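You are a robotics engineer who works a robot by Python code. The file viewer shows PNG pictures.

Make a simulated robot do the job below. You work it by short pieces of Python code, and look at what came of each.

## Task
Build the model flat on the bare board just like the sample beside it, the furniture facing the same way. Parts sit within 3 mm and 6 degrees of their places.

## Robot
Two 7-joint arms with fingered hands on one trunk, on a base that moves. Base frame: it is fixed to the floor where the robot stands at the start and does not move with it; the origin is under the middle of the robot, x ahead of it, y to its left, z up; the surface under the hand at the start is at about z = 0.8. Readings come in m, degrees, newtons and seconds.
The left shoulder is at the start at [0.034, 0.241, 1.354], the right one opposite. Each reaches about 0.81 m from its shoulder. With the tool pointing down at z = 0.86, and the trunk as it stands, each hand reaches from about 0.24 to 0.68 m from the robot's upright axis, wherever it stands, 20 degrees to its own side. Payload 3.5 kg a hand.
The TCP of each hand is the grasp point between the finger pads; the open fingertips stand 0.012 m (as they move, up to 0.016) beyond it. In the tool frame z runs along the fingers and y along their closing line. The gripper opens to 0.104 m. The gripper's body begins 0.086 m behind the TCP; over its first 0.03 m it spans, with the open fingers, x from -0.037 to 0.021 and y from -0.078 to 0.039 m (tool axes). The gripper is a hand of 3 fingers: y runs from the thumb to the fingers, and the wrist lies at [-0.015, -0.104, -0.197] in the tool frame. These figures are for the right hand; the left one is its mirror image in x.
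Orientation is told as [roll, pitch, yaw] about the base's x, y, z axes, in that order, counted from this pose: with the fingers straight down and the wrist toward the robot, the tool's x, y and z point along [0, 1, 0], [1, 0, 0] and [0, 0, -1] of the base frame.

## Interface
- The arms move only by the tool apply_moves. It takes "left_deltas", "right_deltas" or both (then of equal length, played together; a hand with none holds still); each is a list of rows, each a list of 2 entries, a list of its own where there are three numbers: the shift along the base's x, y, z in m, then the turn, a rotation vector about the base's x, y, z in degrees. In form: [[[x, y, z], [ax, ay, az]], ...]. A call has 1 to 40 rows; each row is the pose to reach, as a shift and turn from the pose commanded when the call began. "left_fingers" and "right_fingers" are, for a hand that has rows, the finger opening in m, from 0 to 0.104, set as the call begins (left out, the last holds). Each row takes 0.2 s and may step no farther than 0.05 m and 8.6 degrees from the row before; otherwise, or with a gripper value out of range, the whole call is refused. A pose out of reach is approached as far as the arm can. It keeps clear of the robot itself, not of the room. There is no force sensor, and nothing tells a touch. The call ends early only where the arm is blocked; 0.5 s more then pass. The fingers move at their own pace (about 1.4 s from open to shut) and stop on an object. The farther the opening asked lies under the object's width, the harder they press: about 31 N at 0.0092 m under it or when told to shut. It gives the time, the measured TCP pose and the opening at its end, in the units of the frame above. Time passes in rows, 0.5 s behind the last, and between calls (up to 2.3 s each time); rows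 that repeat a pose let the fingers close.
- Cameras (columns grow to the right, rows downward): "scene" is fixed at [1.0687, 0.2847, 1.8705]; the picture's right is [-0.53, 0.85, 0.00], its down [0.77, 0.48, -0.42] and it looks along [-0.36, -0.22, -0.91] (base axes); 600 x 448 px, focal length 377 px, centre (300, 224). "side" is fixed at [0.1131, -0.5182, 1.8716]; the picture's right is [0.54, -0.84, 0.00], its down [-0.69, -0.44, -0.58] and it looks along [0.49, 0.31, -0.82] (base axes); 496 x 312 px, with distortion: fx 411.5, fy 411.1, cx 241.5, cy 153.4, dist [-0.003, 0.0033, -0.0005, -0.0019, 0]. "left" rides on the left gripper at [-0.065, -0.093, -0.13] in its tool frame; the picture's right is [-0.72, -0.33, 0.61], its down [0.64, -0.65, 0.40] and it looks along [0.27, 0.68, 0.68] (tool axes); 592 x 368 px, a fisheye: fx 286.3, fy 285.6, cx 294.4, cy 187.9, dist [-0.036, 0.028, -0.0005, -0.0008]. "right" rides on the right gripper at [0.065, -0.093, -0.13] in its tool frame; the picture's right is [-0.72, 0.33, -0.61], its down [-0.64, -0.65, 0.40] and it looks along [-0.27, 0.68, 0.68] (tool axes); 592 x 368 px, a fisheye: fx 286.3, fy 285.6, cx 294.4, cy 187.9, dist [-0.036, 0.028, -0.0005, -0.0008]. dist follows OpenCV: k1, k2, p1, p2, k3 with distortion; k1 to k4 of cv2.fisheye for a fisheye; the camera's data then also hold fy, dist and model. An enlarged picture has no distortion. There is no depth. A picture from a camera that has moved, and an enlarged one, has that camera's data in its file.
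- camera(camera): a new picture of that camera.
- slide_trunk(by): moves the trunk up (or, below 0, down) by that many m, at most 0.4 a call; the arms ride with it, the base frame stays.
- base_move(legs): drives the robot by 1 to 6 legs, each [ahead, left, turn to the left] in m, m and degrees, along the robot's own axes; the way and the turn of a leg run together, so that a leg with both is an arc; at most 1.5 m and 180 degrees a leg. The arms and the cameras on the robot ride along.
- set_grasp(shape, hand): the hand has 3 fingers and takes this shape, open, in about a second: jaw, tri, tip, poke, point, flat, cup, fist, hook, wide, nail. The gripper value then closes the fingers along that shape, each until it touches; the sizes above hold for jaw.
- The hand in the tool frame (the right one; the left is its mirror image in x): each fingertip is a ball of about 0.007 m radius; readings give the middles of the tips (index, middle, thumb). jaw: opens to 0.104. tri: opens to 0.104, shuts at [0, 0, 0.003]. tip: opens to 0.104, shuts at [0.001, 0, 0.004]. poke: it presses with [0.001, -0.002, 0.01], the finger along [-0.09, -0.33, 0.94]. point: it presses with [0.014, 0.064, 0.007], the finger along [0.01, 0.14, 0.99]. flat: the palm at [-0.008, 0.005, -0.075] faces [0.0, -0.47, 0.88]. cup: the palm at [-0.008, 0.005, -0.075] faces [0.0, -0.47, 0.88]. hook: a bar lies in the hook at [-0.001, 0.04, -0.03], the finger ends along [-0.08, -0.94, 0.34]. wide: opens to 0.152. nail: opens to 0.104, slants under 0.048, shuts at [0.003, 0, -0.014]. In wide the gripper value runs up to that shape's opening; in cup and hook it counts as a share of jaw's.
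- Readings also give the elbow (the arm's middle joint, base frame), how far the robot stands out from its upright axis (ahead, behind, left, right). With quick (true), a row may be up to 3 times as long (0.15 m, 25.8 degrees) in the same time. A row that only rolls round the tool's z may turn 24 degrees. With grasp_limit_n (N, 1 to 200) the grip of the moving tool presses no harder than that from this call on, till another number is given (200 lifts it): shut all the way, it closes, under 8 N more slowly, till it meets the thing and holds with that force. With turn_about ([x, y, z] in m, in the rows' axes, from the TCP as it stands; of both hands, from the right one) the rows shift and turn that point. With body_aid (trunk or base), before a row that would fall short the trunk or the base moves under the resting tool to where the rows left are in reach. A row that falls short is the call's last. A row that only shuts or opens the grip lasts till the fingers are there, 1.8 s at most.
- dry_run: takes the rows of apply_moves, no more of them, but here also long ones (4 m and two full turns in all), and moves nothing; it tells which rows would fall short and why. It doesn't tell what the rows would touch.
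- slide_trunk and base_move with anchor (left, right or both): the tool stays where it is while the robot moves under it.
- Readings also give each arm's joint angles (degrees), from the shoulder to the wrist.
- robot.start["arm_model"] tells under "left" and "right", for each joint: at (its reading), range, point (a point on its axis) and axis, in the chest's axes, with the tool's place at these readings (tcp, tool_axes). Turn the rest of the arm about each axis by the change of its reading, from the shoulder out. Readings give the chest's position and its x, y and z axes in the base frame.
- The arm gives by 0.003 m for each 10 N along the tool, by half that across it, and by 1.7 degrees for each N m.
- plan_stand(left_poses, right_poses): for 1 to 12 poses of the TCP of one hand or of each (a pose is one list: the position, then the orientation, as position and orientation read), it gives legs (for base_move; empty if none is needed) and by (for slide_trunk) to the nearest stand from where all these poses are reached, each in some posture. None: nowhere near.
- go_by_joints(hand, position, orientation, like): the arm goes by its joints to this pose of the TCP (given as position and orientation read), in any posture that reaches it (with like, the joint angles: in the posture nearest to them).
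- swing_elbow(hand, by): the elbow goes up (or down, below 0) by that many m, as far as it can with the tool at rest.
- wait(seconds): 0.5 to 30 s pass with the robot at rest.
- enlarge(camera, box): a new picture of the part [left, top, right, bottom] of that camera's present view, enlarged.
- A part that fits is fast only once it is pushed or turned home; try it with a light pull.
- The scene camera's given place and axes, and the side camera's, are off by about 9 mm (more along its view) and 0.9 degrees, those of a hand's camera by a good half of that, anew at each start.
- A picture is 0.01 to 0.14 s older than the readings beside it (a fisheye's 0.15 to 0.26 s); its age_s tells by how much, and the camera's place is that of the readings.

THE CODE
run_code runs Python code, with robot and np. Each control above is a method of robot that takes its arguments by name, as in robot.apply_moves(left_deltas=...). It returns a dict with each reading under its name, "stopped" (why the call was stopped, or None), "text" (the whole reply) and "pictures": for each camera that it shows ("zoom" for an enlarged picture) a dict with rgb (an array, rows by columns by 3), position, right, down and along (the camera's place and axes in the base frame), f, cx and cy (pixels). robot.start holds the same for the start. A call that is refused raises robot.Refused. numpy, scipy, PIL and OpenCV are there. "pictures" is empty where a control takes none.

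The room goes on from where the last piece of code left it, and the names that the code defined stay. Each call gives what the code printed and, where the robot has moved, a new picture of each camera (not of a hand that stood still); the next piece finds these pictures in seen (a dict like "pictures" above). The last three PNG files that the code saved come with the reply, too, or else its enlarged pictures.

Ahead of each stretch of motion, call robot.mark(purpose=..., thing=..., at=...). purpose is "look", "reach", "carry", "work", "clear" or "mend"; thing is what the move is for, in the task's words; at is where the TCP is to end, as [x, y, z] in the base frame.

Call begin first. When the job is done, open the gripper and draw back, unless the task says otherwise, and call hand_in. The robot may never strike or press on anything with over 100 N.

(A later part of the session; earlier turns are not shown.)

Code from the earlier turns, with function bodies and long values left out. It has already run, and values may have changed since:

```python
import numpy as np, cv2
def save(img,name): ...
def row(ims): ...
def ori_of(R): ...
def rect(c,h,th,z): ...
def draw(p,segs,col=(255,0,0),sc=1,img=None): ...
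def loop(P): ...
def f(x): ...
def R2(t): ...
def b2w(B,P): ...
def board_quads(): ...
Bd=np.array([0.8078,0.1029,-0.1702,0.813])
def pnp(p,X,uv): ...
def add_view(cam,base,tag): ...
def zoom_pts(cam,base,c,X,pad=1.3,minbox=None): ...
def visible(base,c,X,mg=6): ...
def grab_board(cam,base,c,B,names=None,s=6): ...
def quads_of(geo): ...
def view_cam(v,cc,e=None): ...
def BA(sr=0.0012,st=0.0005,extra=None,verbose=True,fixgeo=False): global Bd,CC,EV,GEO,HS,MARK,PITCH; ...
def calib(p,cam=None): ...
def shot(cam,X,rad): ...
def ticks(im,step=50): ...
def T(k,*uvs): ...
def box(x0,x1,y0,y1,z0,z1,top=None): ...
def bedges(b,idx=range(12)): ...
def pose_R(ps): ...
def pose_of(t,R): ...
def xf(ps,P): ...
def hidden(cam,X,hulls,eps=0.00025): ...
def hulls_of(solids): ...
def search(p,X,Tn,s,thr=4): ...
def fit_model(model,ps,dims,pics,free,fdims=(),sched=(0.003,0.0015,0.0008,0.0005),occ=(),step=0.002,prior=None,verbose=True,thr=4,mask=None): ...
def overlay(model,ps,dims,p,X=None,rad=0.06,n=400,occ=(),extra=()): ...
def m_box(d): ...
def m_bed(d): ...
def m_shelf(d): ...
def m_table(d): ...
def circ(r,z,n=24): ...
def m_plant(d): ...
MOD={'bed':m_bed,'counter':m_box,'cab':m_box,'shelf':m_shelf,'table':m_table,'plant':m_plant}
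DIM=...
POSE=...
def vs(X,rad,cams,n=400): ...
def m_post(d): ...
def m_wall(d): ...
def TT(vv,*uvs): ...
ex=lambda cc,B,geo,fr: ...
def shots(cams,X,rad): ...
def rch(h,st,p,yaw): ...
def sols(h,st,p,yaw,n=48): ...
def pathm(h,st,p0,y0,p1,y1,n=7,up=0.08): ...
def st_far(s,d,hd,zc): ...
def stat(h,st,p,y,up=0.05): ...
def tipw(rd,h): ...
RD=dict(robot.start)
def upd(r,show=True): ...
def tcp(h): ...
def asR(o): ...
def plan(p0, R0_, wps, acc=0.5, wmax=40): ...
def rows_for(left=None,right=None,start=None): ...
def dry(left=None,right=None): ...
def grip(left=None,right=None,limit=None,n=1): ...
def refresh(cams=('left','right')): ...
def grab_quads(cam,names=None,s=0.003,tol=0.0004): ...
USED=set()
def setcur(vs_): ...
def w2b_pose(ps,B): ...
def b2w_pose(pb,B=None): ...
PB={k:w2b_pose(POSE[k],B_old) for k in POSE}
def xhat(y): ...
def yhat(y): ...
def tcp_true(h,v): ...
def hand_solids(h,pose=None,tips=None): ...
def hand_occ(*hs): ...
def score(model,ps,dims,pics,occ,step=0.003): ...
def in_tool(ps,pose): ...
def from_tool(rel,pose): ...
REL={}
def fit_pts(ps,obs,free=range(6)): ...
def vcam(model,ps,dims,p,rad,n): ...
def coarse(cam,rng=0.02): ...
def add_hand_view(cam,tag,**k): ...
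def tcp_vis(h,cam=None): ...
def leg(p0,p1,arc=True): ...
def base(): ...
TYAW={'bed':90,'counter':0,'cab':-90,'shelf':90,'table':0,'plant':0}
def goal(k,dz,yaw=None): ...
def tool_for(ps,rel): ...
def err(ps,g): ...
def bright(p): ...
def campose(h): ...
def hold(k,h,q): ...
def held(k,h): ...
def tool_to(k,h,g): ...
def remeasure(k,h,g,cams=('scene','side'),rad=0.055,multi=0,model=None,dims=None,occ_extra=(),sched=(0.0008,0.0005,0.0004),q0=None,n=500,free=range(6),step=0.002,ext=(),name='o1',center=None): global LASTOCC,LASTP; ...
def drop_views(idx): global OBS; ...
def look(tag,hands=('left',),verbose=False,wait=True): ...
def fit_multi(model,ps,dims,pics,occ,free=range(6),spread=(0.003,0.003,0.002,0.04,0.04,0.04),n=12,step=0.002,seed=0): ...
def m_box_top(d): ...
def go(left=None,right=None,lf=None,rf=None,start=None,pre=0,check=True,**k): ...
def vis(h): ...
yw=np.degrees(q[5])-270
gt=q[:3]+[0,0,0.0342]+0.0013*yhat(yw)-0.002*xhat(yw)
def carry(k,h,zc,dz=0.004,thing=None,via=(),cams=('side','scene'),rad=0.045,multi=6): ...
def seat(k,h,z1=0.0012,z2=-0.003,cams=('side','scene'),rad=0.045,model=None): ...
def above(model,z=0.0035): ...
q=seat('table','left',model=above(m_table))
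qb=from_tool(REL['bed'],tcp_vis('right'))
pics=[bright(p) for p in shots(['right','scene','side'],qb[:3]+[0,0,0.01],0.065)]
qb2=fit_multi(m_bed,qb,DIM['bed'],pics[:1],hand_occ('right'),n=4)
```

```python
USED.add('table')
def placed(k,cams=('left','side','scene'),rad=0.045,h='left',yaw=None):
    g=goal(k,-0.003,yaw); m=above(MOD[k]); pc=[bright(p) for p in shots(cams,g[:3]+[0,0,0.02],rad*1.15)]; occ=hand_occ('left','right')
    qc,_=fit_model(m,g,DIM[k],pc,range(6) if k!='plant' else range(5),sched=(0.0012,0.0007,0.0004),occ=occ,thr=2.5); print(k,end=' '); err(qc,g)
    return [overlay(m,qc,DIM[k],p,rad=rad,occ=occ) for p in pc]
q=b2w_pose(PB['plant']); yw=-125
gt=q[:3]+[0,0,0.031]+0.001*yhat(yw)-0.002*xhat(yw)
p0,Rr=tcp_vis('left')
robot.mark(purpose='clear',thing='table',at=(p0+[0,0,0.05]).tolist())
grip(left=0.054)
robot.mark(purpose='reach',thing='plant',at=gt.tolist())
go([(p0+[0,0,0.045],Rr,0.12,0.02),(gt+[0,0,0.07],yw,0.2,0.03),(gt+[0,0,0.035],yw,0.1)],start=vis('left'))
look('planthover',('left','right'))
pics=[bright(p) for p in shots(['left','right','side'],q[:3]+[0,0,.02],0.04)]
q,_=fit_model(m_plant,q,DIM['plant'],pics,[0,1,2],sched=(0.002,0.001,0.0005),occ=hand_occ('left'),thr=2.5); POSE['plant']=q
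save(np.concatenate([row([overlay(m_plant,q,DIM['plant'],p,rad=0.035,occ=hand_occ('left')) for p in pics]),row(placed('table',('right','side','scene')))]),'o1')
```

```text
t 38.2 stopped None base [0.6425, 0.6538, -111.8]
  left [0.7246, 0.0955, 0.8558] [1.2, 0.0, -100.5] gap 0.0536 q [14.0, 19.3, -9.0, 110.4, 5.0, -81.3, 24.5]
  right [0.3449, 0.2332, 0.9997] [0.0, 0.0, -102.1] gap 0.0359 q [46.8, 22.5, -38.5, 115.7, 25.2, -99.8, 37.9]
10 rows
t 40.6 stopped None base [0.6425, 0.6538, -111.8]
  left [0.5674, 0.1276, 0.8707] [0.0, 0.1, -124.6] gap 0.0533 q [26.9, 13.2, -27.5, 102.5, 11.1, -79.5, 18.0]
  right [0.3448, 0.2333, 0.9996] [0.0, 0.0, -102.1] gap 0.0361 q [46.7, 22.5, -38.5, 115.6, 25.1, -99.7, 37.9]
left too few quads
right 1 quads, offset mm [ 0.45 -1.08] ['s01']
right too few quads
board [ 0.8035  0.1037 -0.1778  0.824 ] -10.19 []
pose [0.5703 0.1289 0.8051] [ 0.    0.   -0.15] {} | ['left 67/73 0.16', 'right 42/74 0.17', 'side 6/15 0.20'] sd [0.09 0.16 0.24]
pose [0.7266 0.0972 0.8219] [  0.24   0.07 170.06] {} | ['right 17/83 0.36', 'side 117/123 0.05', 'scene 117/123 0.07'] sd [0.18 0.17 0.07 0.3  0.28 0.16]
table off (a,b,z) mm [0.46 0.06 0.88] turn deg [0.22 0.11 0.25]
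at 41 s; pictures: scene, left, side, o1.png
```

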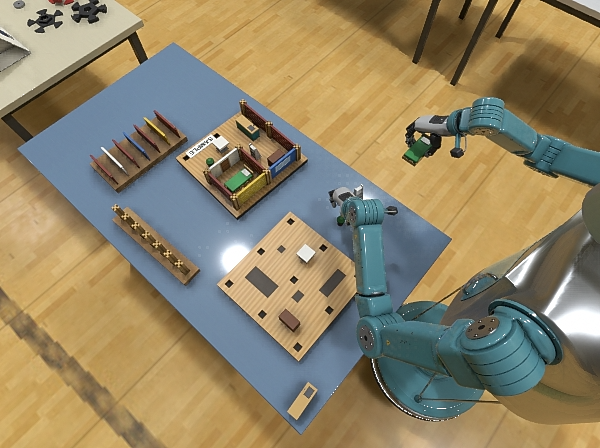

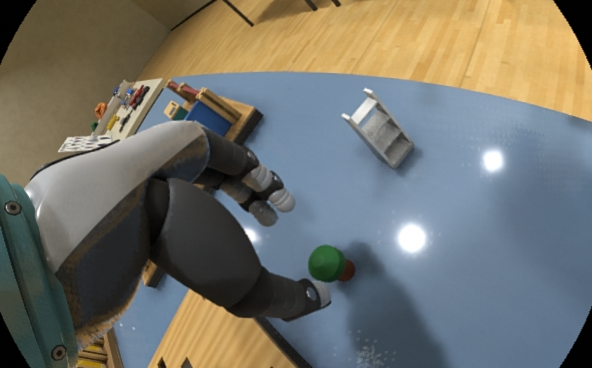

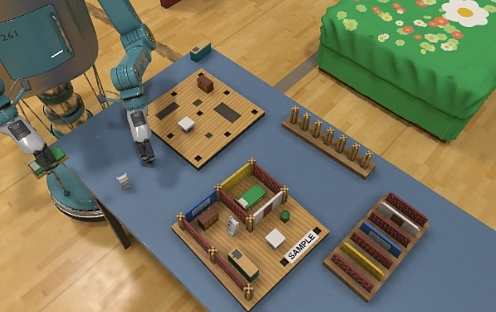

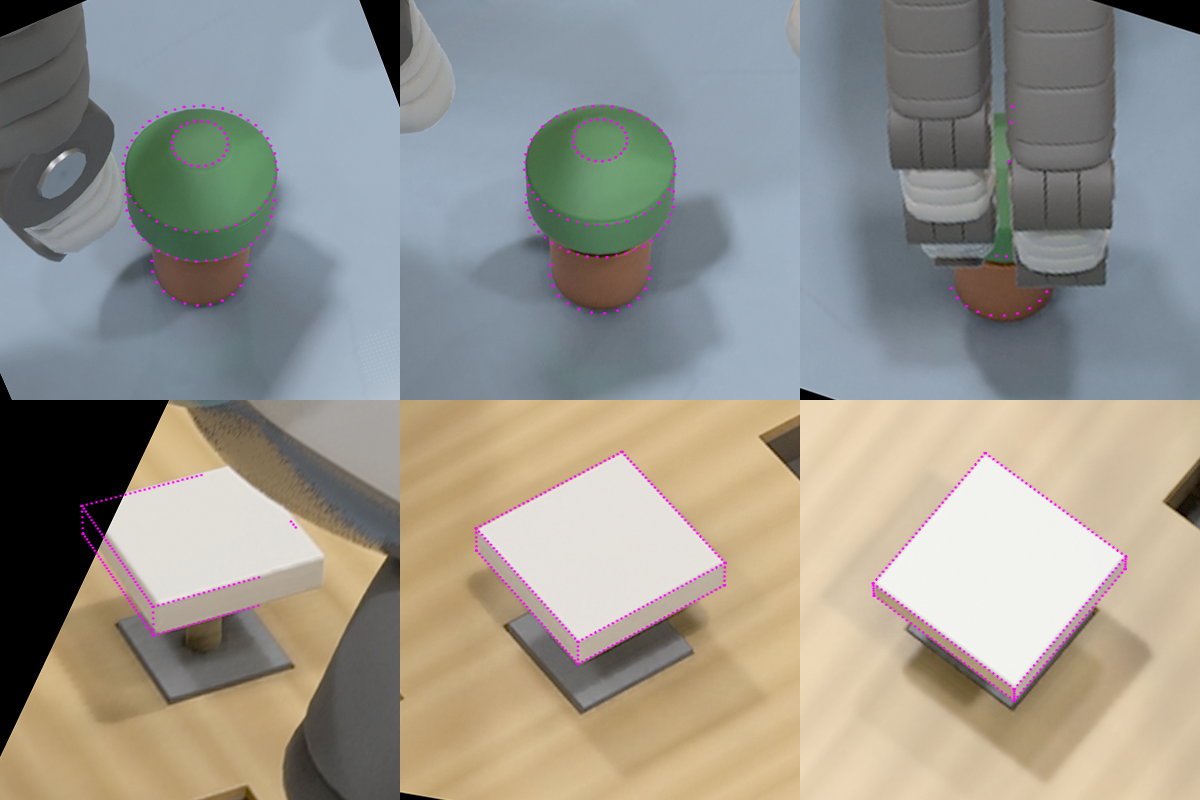

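```python
q0=b2w_pose(PB['plant']); print(q0[:3])
q,_=fit_model(m_plant,q0,DIM['plant'],pics[:1],[0,1],sched=(0.002,0.001,0.0005),occ=hand_occ('left'),thr=2.5)
gt=q[:3]+[0,0,0.031]+0.001*yhat(yw)-0.002*xhat(yw)
go([(gt,yw,0.08)],start=vis('left'),lf=0.042)
grip(left=0.0,limit=8); print(RD['left_fingertips'])
upd(robot.wait(seconds=0.5),False); refresh(('left',))
hold('plant','left',q)
q=remeasure('plant','left',None,cams=('right','scene'),rad=0.035,multi=4,free=range(5))
```

```text
[0.571  0.1285 0.8035]
pose [0.5702 0.128  0.8035] [ 0.    0.   -0.15] {} | ['left 69/73 0.07'] sd [0.08 0.09]
4 rows
t 42.4 stopped None base [0.6425, 0.6538, -111.8]
  left [0.5677, 0.1294, 0.8349] [0.1, 0.1, -125.2] gap 0.0413 q [24.5, 13.3, -28.2, 98.3, 10.3, -72.9, 17.4]
  right [0.3449, 0.2332, 0.9997] [0.0, 0.0, -102.1] gap 0.0361 q [46.7, 22.5, -38.5, 115.6, 25.1, -99.7, 37.9]
t 44.4 stopped None base [0.6425, 0.6538, -111.8]
  left [0.5676, 0.1294, 0.8349] [0.1, 0.1, -125.2] gap 0.0199 q [24.5, 13.3, -28.2, 98.3, 10.3, -72.9, 17.4]
  right [0.3449, 0.2332, 0.9997] [0.0, 0.0, -102.1] gap 0.0361 q [46.7, 22.5, -38.5, 115.6, 25.1, -99.7, 37.9]
[[-0.0058, 0.0172, 0.0047], [0.0104, 0.0168, 0.0039], [-0.0006, -0.0164, 0.0031]]
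scores [68, 68, 68, 62, 55, 51, 21, 18]
pose [0.5697 0.1274 0.8054] [ 1.65 -1.08 -0.15] {} | ['left 25/52 0.12', 'right 53/63 0.08', 'scene 17/35 0.10'] sd [0.14 0.16 0.19 0.31 0.28]
in tool [ 2.2 -0.3 29.2] moved in hand mm [-0.45 -0.6   1.9 ] deg [ 1.65 -1.08 -0.  ]
at 45 s; pictures: scene, left, side, o1.png
```

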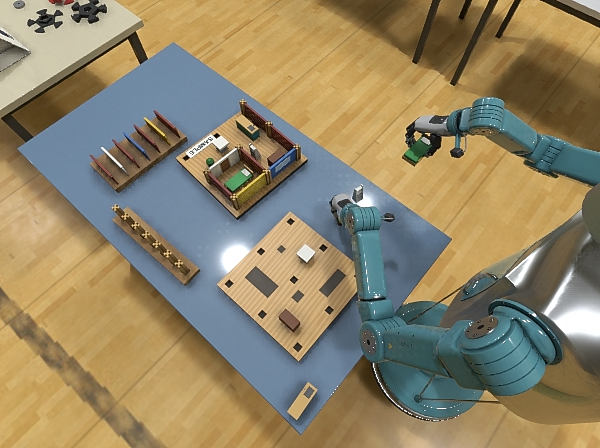

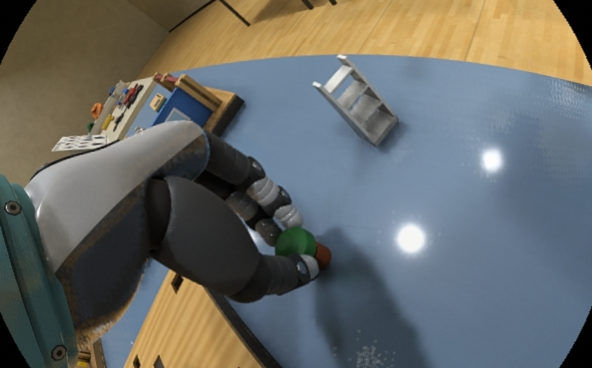

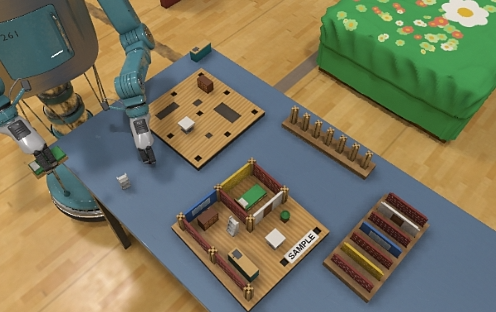

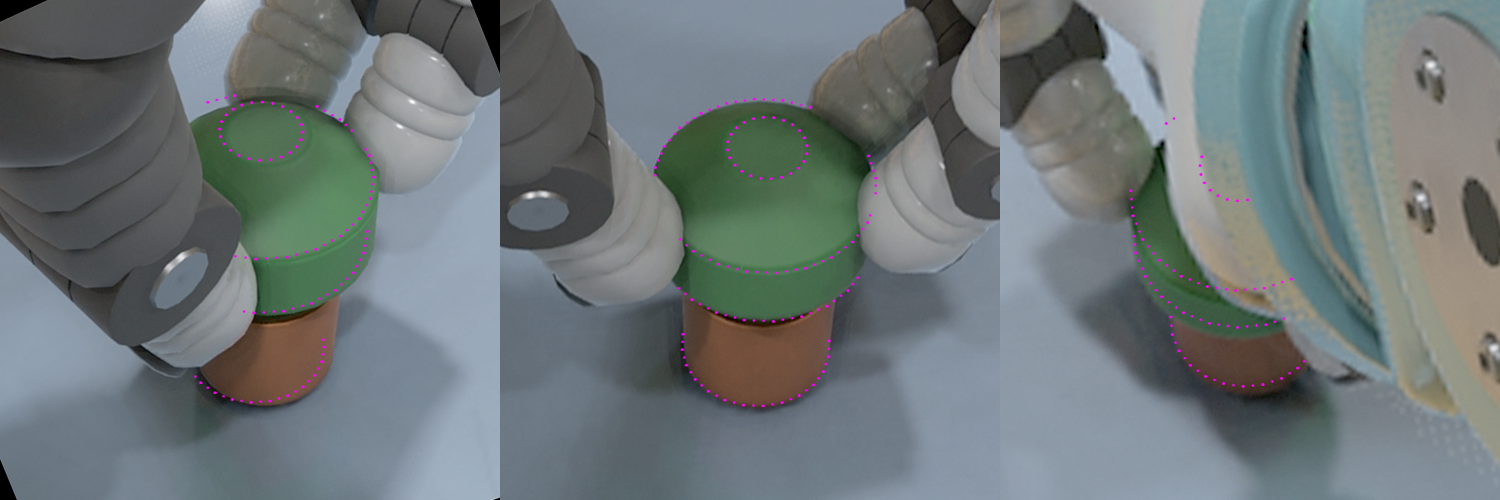

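```python
hold('plant','left',np.r_[0.5700,0.1280,0.8037,0,0,q[5]])
TYAW['plant']=20
p0,R0_=tcp_vis('left'); p,R=tool_to('plant','left',goal('plant',0.005))
robot.mark(purpose='carry',thing='plant',at=p.tolist())
go([(np.r_[p0[:2],0.895],R0_,0.15,0.03),(np.r_[p[:2],0.895],R,0.22,0.025),(p,R,0.08)],start=vis('left')); look('planthov')
def m_plant2(d):
    S,E=m_plant(d); return S,E
q=remeasure('plant','left',goal('plant',0),cams=('side','scene'),rad=0.035,multi=6,free=range(5),step=0.001)
```

```text
11 rows
t 47.3 stopped None base [0.6425, 0.6538, -111.8]
  left [0.7427, 0.0236, 0.8611] [0.1, -0.2, -115.4] gap 0.0189 q [24.9, 28.7, -9.5, 92.5, 27.4, -69.7, 6.6]
  right [0.3449, 0.2332, 0.9997] [0.0, 0.0, -102.1] gap 0.0361 q [46.7, 22.5, -38.5, 115.6, 25.1, -99.7, 37.9]
left 2 quads, offset mm [ 0.12 -0.26] ['s00', 's01']
board [ 0.8035  0.1037 -0.1779  0.8241] -10.19 [('left', array([ 0.01, -0.05,  0.08,  0.19, -0.04, -1.29]))]
scores [61, 60, 60, 60, 60, 59, 54, 22, 21, 13, 9, 7]
pose [0.743  0.0223 0.8292] [2.01 0.6  9.7 ] {} | ['left 94/103 0.06', 'side 57/58 0.07', 'scene 0/0 -1.00'] sd [0.1  0.1  0.1  0.27 0.22]
off (a,b,z) mm [-0.23 -0.74  5.09] turn deg [ 1.87  0.95 -0.1 ]
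in tool [ 1.3  1.  30.8] moved in hand mm [-1.57 -1.32  0.1 ] deg [ 2.24  0.47 -0.  ]
at 48 s; pictures: scene, left, side, o1.png
```

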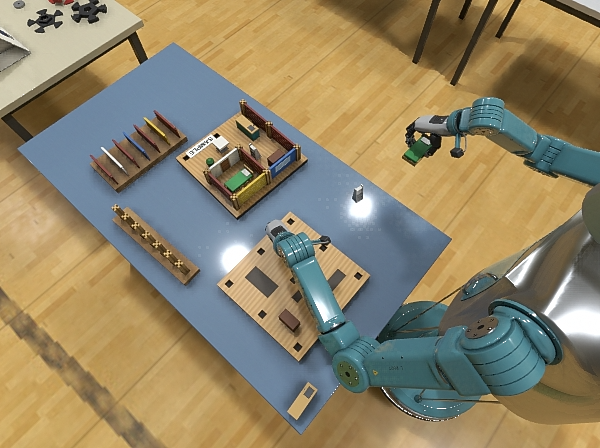

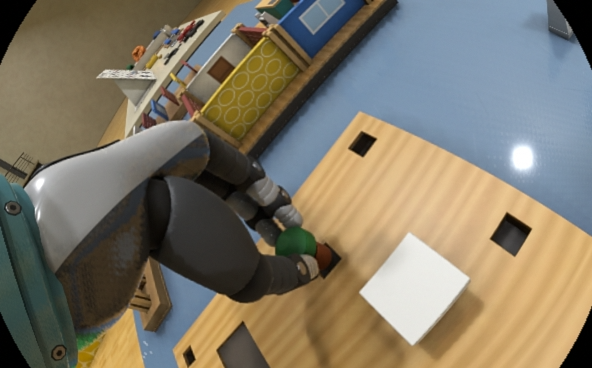

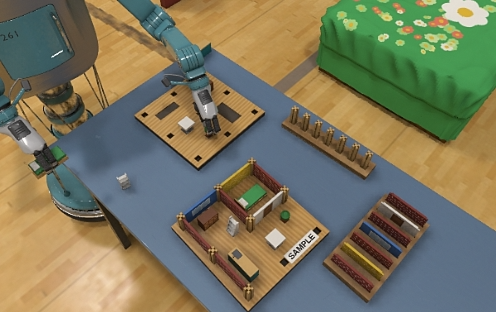

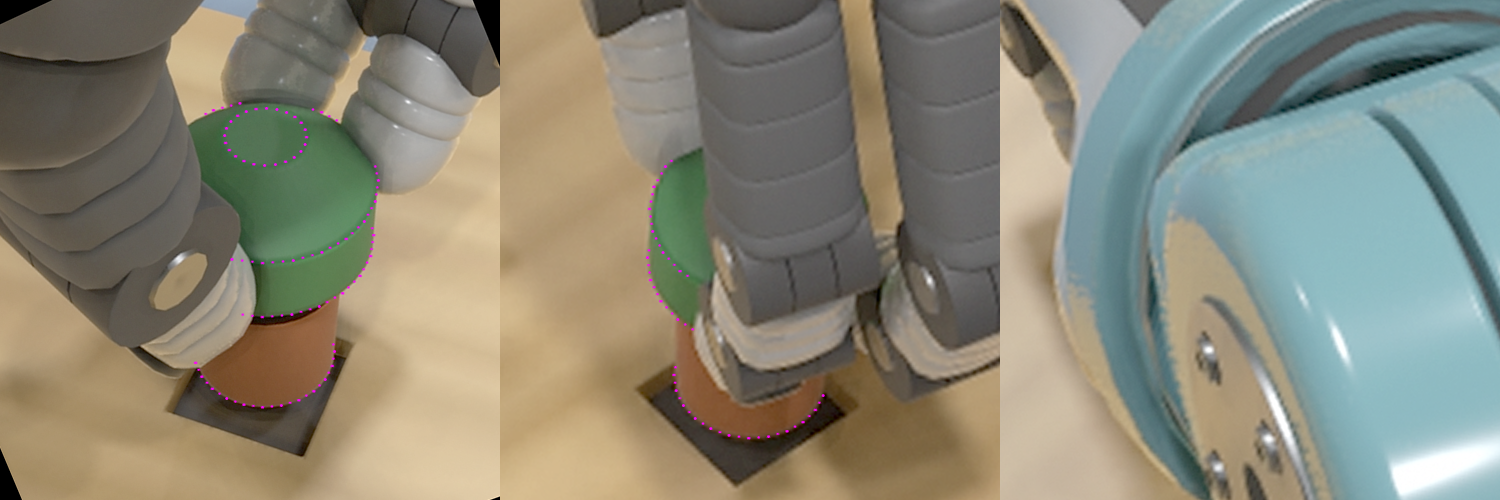

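```python
TYAW['plant']=np.degrees(q[5]-Bd[2])
p1_,R1=tool_to('plant','left',goal('plant',0.0015)); p2_,R2_=tool_to('plant','left',goal('plant',-0.003))
go([(p1_,R1,0.012),(p2_,R2_,0.015)],start=vis('left')); look('plantin')
q=remeasure('plant','left',goal('plant',-0.003),cams=('side',),rad=0.035,model=above(m_plant),free=range(5),step=0.001,sched=(0.0006,0.0004))
```

```text
4 rows
t 49.0 stopped None base [0.6425, 0.6538, -111.8]
  left [0.7421, 0.0258, 0.8524] [1.2, -1.8, -115.3] gap 0.0193 q [23.1, 28.4, -9.7, 93.3, 25.4, -67.2, 6.9]
  right [0.3449, 0.2333, 0.9997] [0.0, 0.0, -102.1] gap 0.0361 q [46.7, 22.5, -38.5, 115.6, 25.1, -99.7, 37.9]
left 2 quads, offset mm [0.13 0.37] ['s00', 's01']
board [ 0.8036  0.1037 -0.1781  0.8238] -10.2 [('left', array([-0.04, -0.  , -0.05, -1.03, -1.82, -1.01]))]
pose [0.7445 0.0227 0.8216] [ 0.46 -2.41  9.65] {} | ['left 70/72 0.07', 'side 26/28 0.06'] sd [0.42 0.44 0.19 0.79 0.75]
off (a,b,z) mm [ 1.12 -0.15  0.8 ] turn deg [ 0.88 -2.29 -0.04]
in tool [ 2.7  0.8 30.8] moved in hand mm [ 1.34 -0.25  0.36] deg [ 0.24 -2.5  -0.  ]
at 50 s; pictures: scene, left, side, o1.png
```

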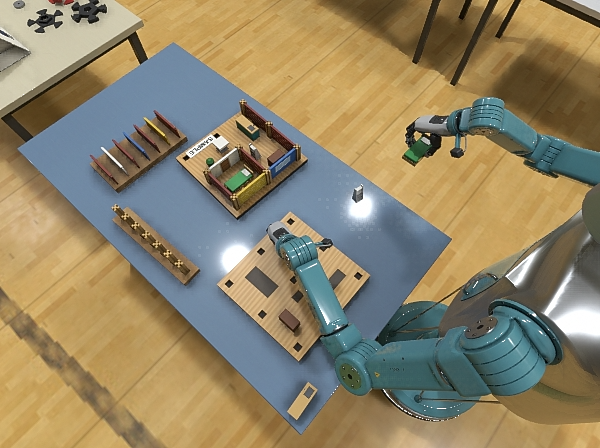

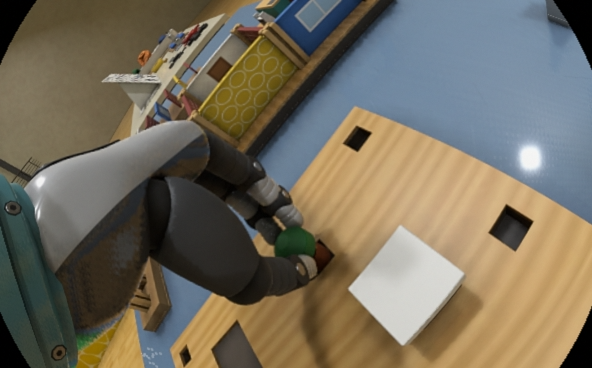

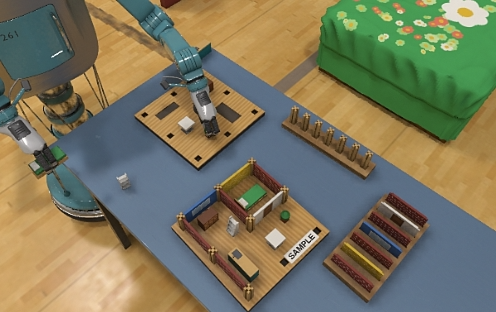

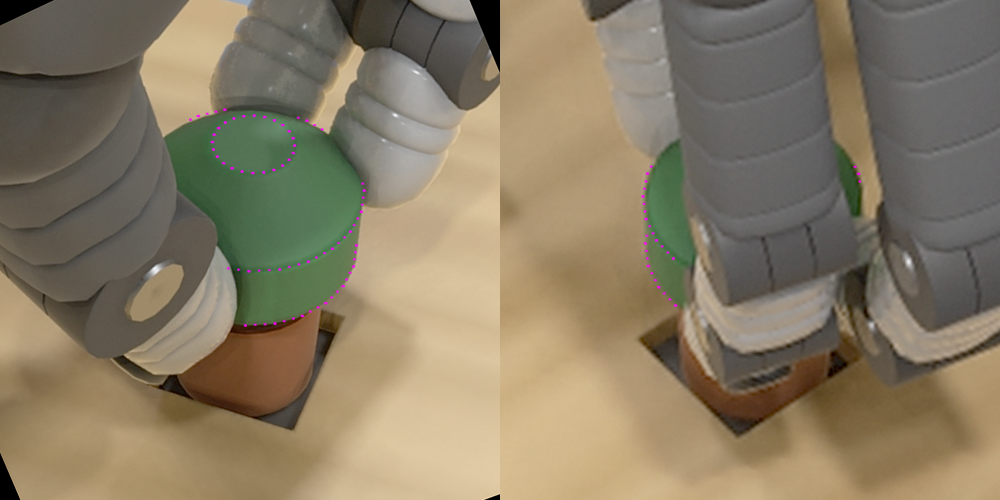

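```python
USED.add('plant')
q=b2w_pose(PB['shelf']); yw=np.degrees(q[5])+90-360; print(q[:3],yw)
def shelf_grasp(q): return xf(q,[-0.0019,0,0.0235])+0.0013*yhat(yw)-0.0027*xhat(yw)
gt=shelf_grasp(q)
p0,Rr=tcp_vis('left')
robot.mark(purpose='clear',thing='plant',at=(p0+[0,0,0.05]).tolist())
grip(left=0.046)
robot.mark(purpose='reach',thing='shelf',at=gt.tolist())
go([(p0+[0,0,0.055],Rr,0.12,0.025),(gt+[0,0,0.085],yw,0.22,0.02),(gt+[0,0,0.06],yw,0.1)],start=vis('left'))
upd(robot.wait(seconds=0.5),False); refresh(('left','right'))
pics=[bright(p) for p in shots(['left','right','side','scene'],q[:3]+[0,0,.03],0.05)]
q,_=fit_model(m_shelf,q,DIM['shelf'],pics[:1],[0,1,5],sched=(0.002,0.001,0.0005),occ=hand_occ('left'),thr=2.5); POSE['shelf']=q
save(np.concatenate([row([overlay(m_shelf,q,DIM['shelf'],p,rad=0.045,occ=hand_occ('left')) for p in pics[:3]]),row(placed('plant',('side','scene'),rad=0.035)+[np.zeros((400,400,3),np.uint8)])]),'o1')
```

```text
[0.4644 0.1331 0.8036] -203.3929637983997
t 51.1 stopped None base [0.6425, 0.6538, -111.8]
  left [0.7421, 0.0257, 0.8522] [1.2, -1.8, -115.3] gap 0.0454 q [23.1, 28.4, -9.7, 93.3, 25.4, -67.2, 6.9]
  right [0.3449, 0.2332, 0.9997] [0.0, 0.0, -102.1] gap 0.0358 q [46.7, 22.5, -38.5, 115.6, 25.1, -99.7, 37.9]
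17 rows
t 54.8 stopped None base [0.6425, 0.6538, -111.8]
  left [0.4644, 0.1334, 0.8873] [0.1, 0.3, 156.8] gap 0.0458 q [57.8, 3.7, -37.2, 53.4, 64.1, -80.9, -65.5]
  right [0.3449, 0.2332, 0.9997] [0.0, 0.0, -102.1] gap 0.0368 q [46.7, 22.5, -38.5, 115.6, 25.1, -99.7, 37.9]
pose [0.4639 0.1326 0.8036] [ 0.    0.   65.87] {} | ['left 83/178 0.06'] sd [0.18 0.09 0.29]
pose [0.7434 0.0224 0.8214] [-0.18  0.23  9.69] {} | ['side 58/61 0.07', 'scene 59/61 0.06'] sd [0.46 0.35 0.12 0.6  0.76]
plant off (a,b,z) mm [ 0.15 -0.65  0.63] turn deg [-0.21  0.19 -0.  ]
at 55 s; pictures: scene, left, side, o1.png
```

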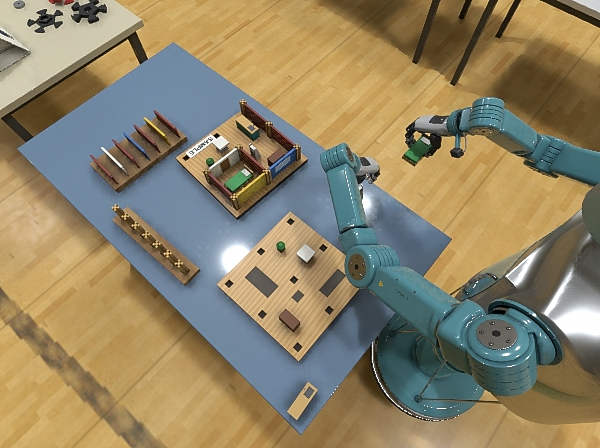

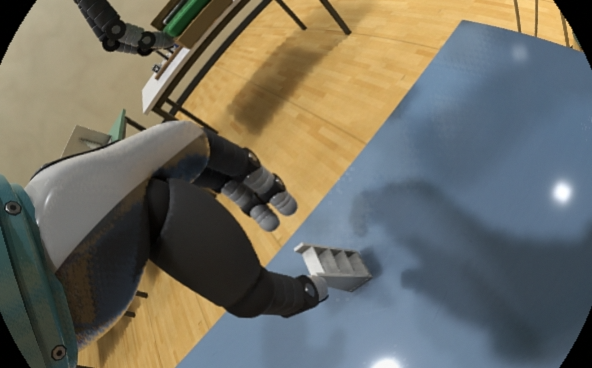

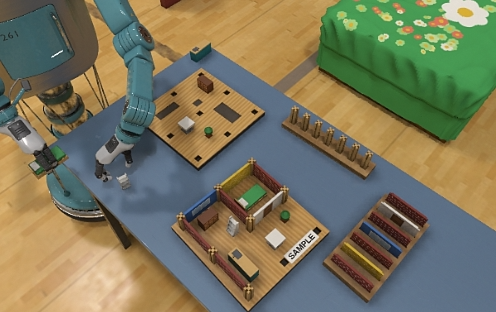

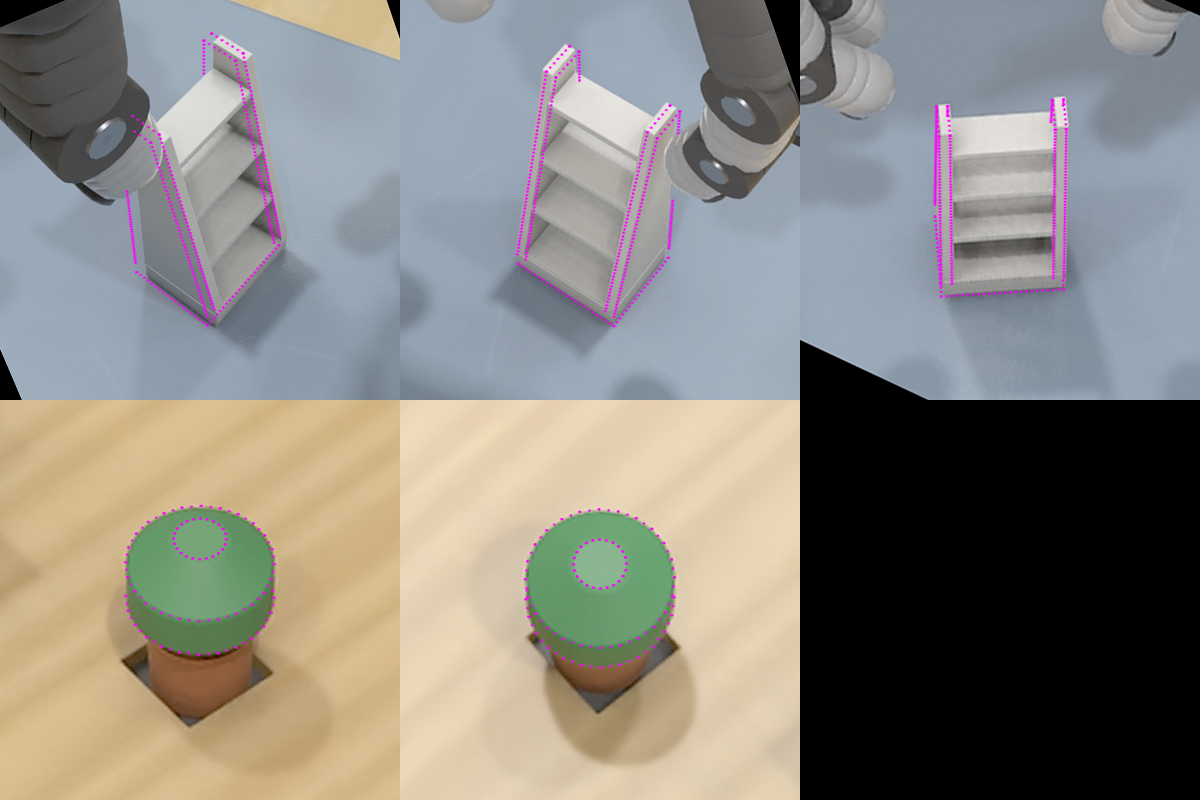

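```python
q0=b2w_pose(PB['shelf'])
q=fit_multi(m_shelf,q0,DIM['shelf'],pics[:1],hand_occ('left'),free=[0,1,5],n=14,spread=(0.002,0.002,0,0,0,0.01)); print((q-q0)[:3]*1000,tcp_vis('left')[0],tcp('left')[0])
save(overlay(m_shelf,q,DIM['shelf'],pics[0],rad=0.045,occ=hand_occ('left'),n=600),'o1')
```

```text
scores [95, 95, 95, 95, 95, 95, 95, 95, 95, 95, 95, 95, 95, 95, 95, 95, 84, 77, 77, 74, 50, 49, 48, 48, 44, 43, 42, 30]
pose [0.4634 0.1344 0.8036] [ 0.    0.   66.92] {} | ['left 175/184 0.05'] sd [0.12 0.08 0.21]
[-0.9815  1.3074  0.    ] [0.4634 0.1355 0.8863] [0.4644 0.1333 0.8875]
at 55 s; pictures: o1.png
```

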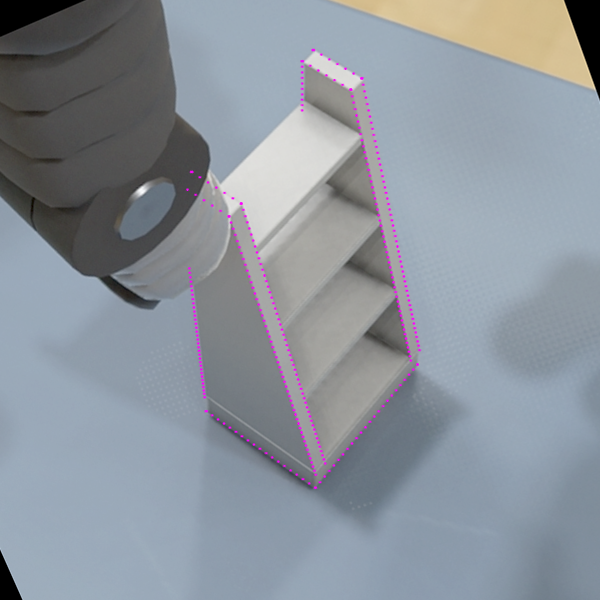

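```python
gt=shelf_grasp(q)
go([(gt,yw,0.08)],start=vis('left'))
grip(left=0.0,limit=8); print(RD['left_fingertips'])
upd(robot.wait(seconds=0.5),False); refresh(('left',))
qs=b2w_pose(PB['shelf']); c=qs[:3]+[0,0,0.03]
pics=[bright(p) for p in shots(['left','side','right'],c,0.05)]; occ=hand_occ('left')
qs=fit_multi(m_shelf,qs,DIM['shelf'],pics[1:],occ,n=6,spread=(0.0015,0.0015,0.0005,0.02,0.02,0.02))
ql=fit_multi(m_shelf,qs,DIM['shelf'],pics[:1],occ,n=8,free=[0,1],spread=(0.0015,0.0015,0,0,0,0))
hold('shelf','left',ql); print(in_tool(ql,tcp_vis('left')))
save(row([overlay(m_shelf,x,DIM['shelf'],p,rad=0.045,occ=occ,n=500) for p,x in zip(pics,(ql,qs,qs))]),'o1')
```

```text
5 rows
t 56.5 stopped None base [0.6425, 0.6538, -111.8]
  left [0.4643, 0.1357, 0.8284] [-0.2, -0.2, 156.7] gap 0.0458 q [57.1, 0.0, -36.9, 39.3, 64.3, -73.8, -75.9]
  right [0.3449, 0.2332, 0.9997] [0.0, 0.0, -102.1] gap 0.0365 q [46.7, 22.5, -38.5, 115.6, 25.1, -99.7, 37.9]
t 58.2 stopped None base [0.6425, 0.6538, -111.8]
  left [0.4643, 0.1356, 0.8287] [-0.2, 0.0, 156.8] gap 0.0249 q [57.1, 0.1, -36.9, 39.5, 64.2, -73.8, -75.8]
  right [0.3449, 0.2333, 0.9997] [0.0, 0.0, -102.1] gap 0.0365 q [46.7, 22.5, -38.5, 115.6, 25.1, -99.7, 37.9]
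[[-0.0058, 0.0182, 0.0046], [0.0104, 0.0179, 0.0042], [-0.001, -0.0214, 0.0025]]
scores [136, 136, 132, 132, 130, 130, 119, 87, 76, 54, 43, 34]
pose [0.4652 0.1338 0.8028] [ 0.62 -0.88 69.29] {} | ['side 154/171 0.06', 'right 84/93 0.05'] sd [0.07 0.09 0.14 0.18 0.11 0.27]
scores [55, 55, 55, 55, 55, 55, 55, 53, 52, 47, 47, 47, 47, 47, 28, 12]
pose [0.464  0.1346 0.8028] [ 0.62 -0.88 69.29] {} | ['left 102/124 0.04'] sd [0.17 0.08]
(array([ 0.0002, -0.0018,  0.0251]), array([[-0.9989,  0.0462,  0.0123],
       [ 0.0464,  0.9988,  0.0127],
       [-0.0117,  0.0133, -0.9998]]))
at 59 s; pictures: scene, left, side, o1.png
```

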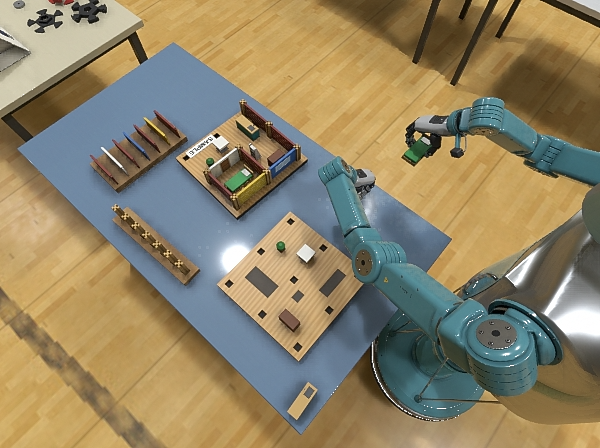

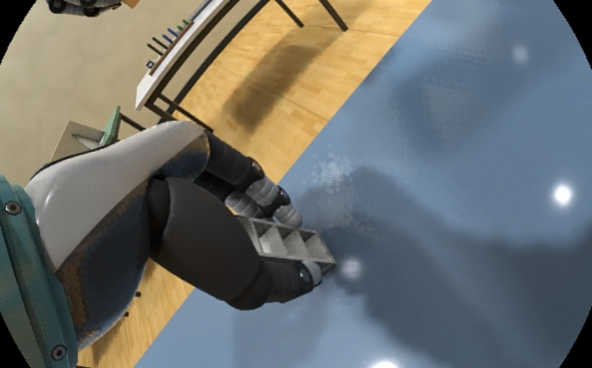

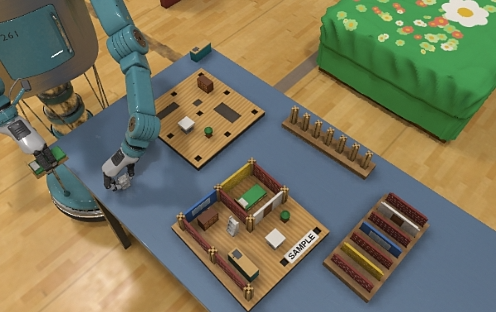

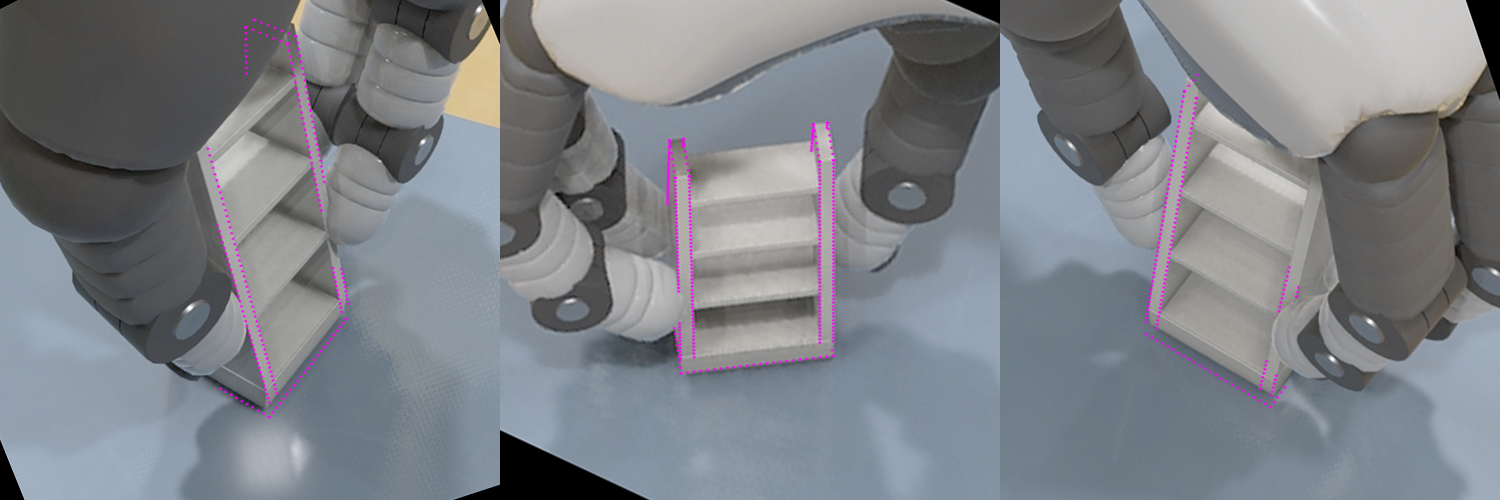

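```python
q=carry('shelf','left',0.915,dz=0.005,rad=0.05,multi=8)
```

```text
to [0.837  0.1389 0.8539] [  0.7056  -0.7292 167.1363]
17 rows
t 62.6 stopped None base [0.6425, 0.6538, -111.8]
  left [0.8369, 0.1384, 0.8545] [0.8, -0.8, 167.2] gap 0.0231 q [16.4, 48.4, -5.7, 86.1, 85.8, -86.4, -80.3]
  right [0.3449, 0.2332, 0.9997] [0.0, 0.0, -102.1] gap 0.0365 q [46.7, 22.5, -38.5, 115.6, 25.1, -99.7, 37.9]
left 4 quads, offset mm [-0.54  0.27] ['s10', 's02', 's22', 'counter']
board [ 0.8036  0.1038 -0.1779  0.8238] -10.19 [('left', array([ 0.09,  0.02,  0.03,  0.13, -0.36,  0.24]))]
scores [162, 162, 162, 162, 162, 162, 161, 161, 159, 124, 117, 79, 71, 66, 64, 43]
pose [0.8395 0.134  0.8289] [-1.73  0.39 78.64] {} | ['left 86/109 0.05', 'side 153/165 0.07', 'scene 32/43 0.03'] sd [0.1  0.06 0.17 0.23 0.29 0.18]
off (a,b,z) mm [ 1.99 -3.82  5.14] turn deg [-1.77  0.06 -1.17]
in tool [ 2.4 -1.6 24. ] moved in hand mm [-0.79 -2.06  1.14] deg [-1.61  0.27 -1.22]
at 63 s; pictures: scene, left, side, o1.png
```

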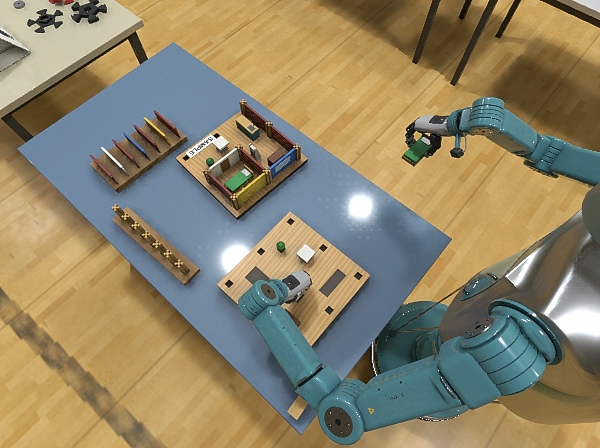

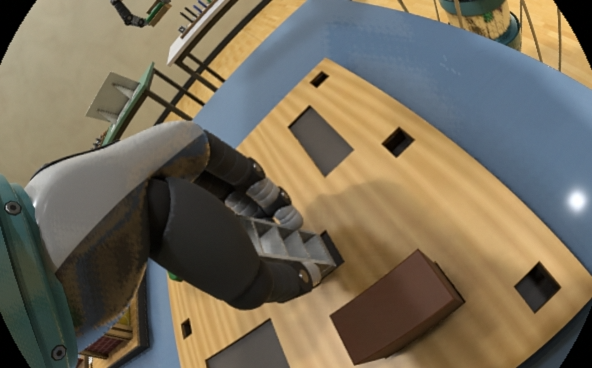

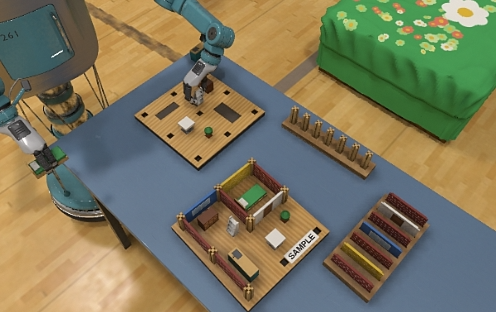

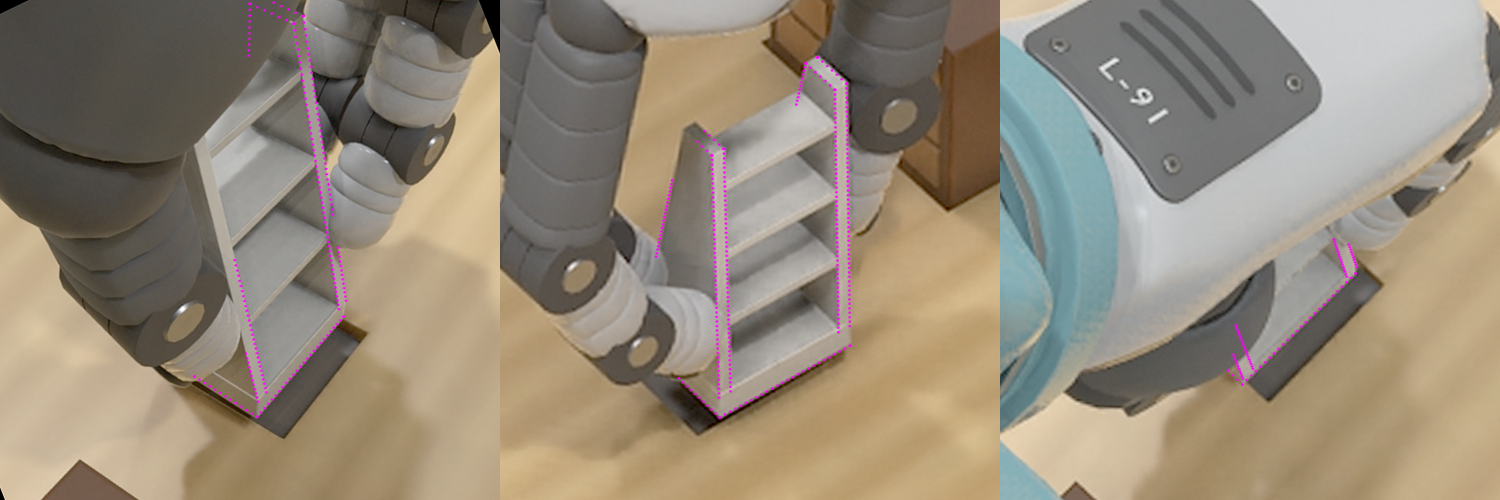

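```python
p,R=tool_to('shelf','left',goal('shelf',0.002))
go([(p,R,0.02)],start=vis('left')); look('shelf2')
q=remeasure('shelf','left',goal('shelf',0),rad=0.05,sched=(0.0005,0.0004),name='o2')
dd,aa=err(q,goal('shelf',0))
if np.abs(dd[:2]).max()<0.0015: q=seat('shelf','left',z1=0.001,rad=0.05,model=above(m_shelf))
```

```text
2 rows
t 64.0 stopped None base [0.6425, 0.6538, -111.8]
  left [0.8348, 0.1411, 0.8503] [-0.8, -0.7, 168.4] gap 0.0231 q [16.6, 48.0, -6.3, 85.8, 85.5, -86.5, -78.5]
  right [0.3449, 0.2332, 0.9997] [0.0, 0.0, -102.1] gap 0.0365 q [46.7, 22.5, -38.5, 115.6, 25.1, -99.7, 37.9]
left 4 quads, offset mm [-0.64  0.08] ['s10', 's02', 's22', 'counter']
board [ 0.8036  0.1039 -0.1774  0.8239] -10.16 [('left', array([-0.11,  0.12,  0.05,  0.9 , -0.58,  0.07]))]
pose [0.8376 0.1385 0.8259] [-0.33  0.19 80.04] {} | ['left 102/117 0.07', 'scene 45/57 0.06', 'side 141/150 0.08'] sd [0.1  0.06 0.16 0.19 0.23 0.19]
off (a,b,z) mm [-0.58  0.05  2.01] turn deg [-0.36  0.12  0.21]
in tool [ 2.4 -1.9 23.9] moved in hand mm [ 0.17 -0.03 -0.08] deg [-0.17  0.17  0.22]
off (a,b,z) mm [-0.58  0.05  2.01] turn deg [-0.36  0.12  0.21]
3 rows
t 65.4 stopped None base [0.6425, 0.6538, -111.8]
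  left [0.8365, 0.1404, 0.8456] [-1.6, -0.6, 168.4] gap 0.023 q [17.3, 47.6, -7.0, 84.5, 85.3, -86.8, -78.9]
  right [0.3449, 0.2332, 0.9996] [0.0, 0.0, -102.1] gap 0.0365 q [46.7, 22.5, -38.5, 115.6, 25.1, -99.7, 37.9]
left 4 quads, offset mm [-0.85 -0.06] ['s10', 's02', 's22', 'counter']
board [ 0.8035  0.1041 -0.177   0.824 ] -10.14 [('left', array([-0.01,  0.03,  0.11,  1.11, -0.44,  0.05]))]
pose [0.8381 0.1388 0.822 ] [-0.38 -0.37 81.54] {} | ['left 101/117 0.06', 'side 117/121 0.07', 'scene 31/50 0.04'] sd [0.28 0.25 0.29 0.34 0.4  0.18]
off (a,b,z) mm [-0.03  0.27  1.  ] turn deg [-0.31 -0.43  1.68]
in tool [ 2.2 -2.3 23.2] moved in hand mm [0.18 0.01 0.6 ] deg [-0.74 -0.33  1.49]
at 66 s; pictures: scene, left, side, o2.png, o1.png
```

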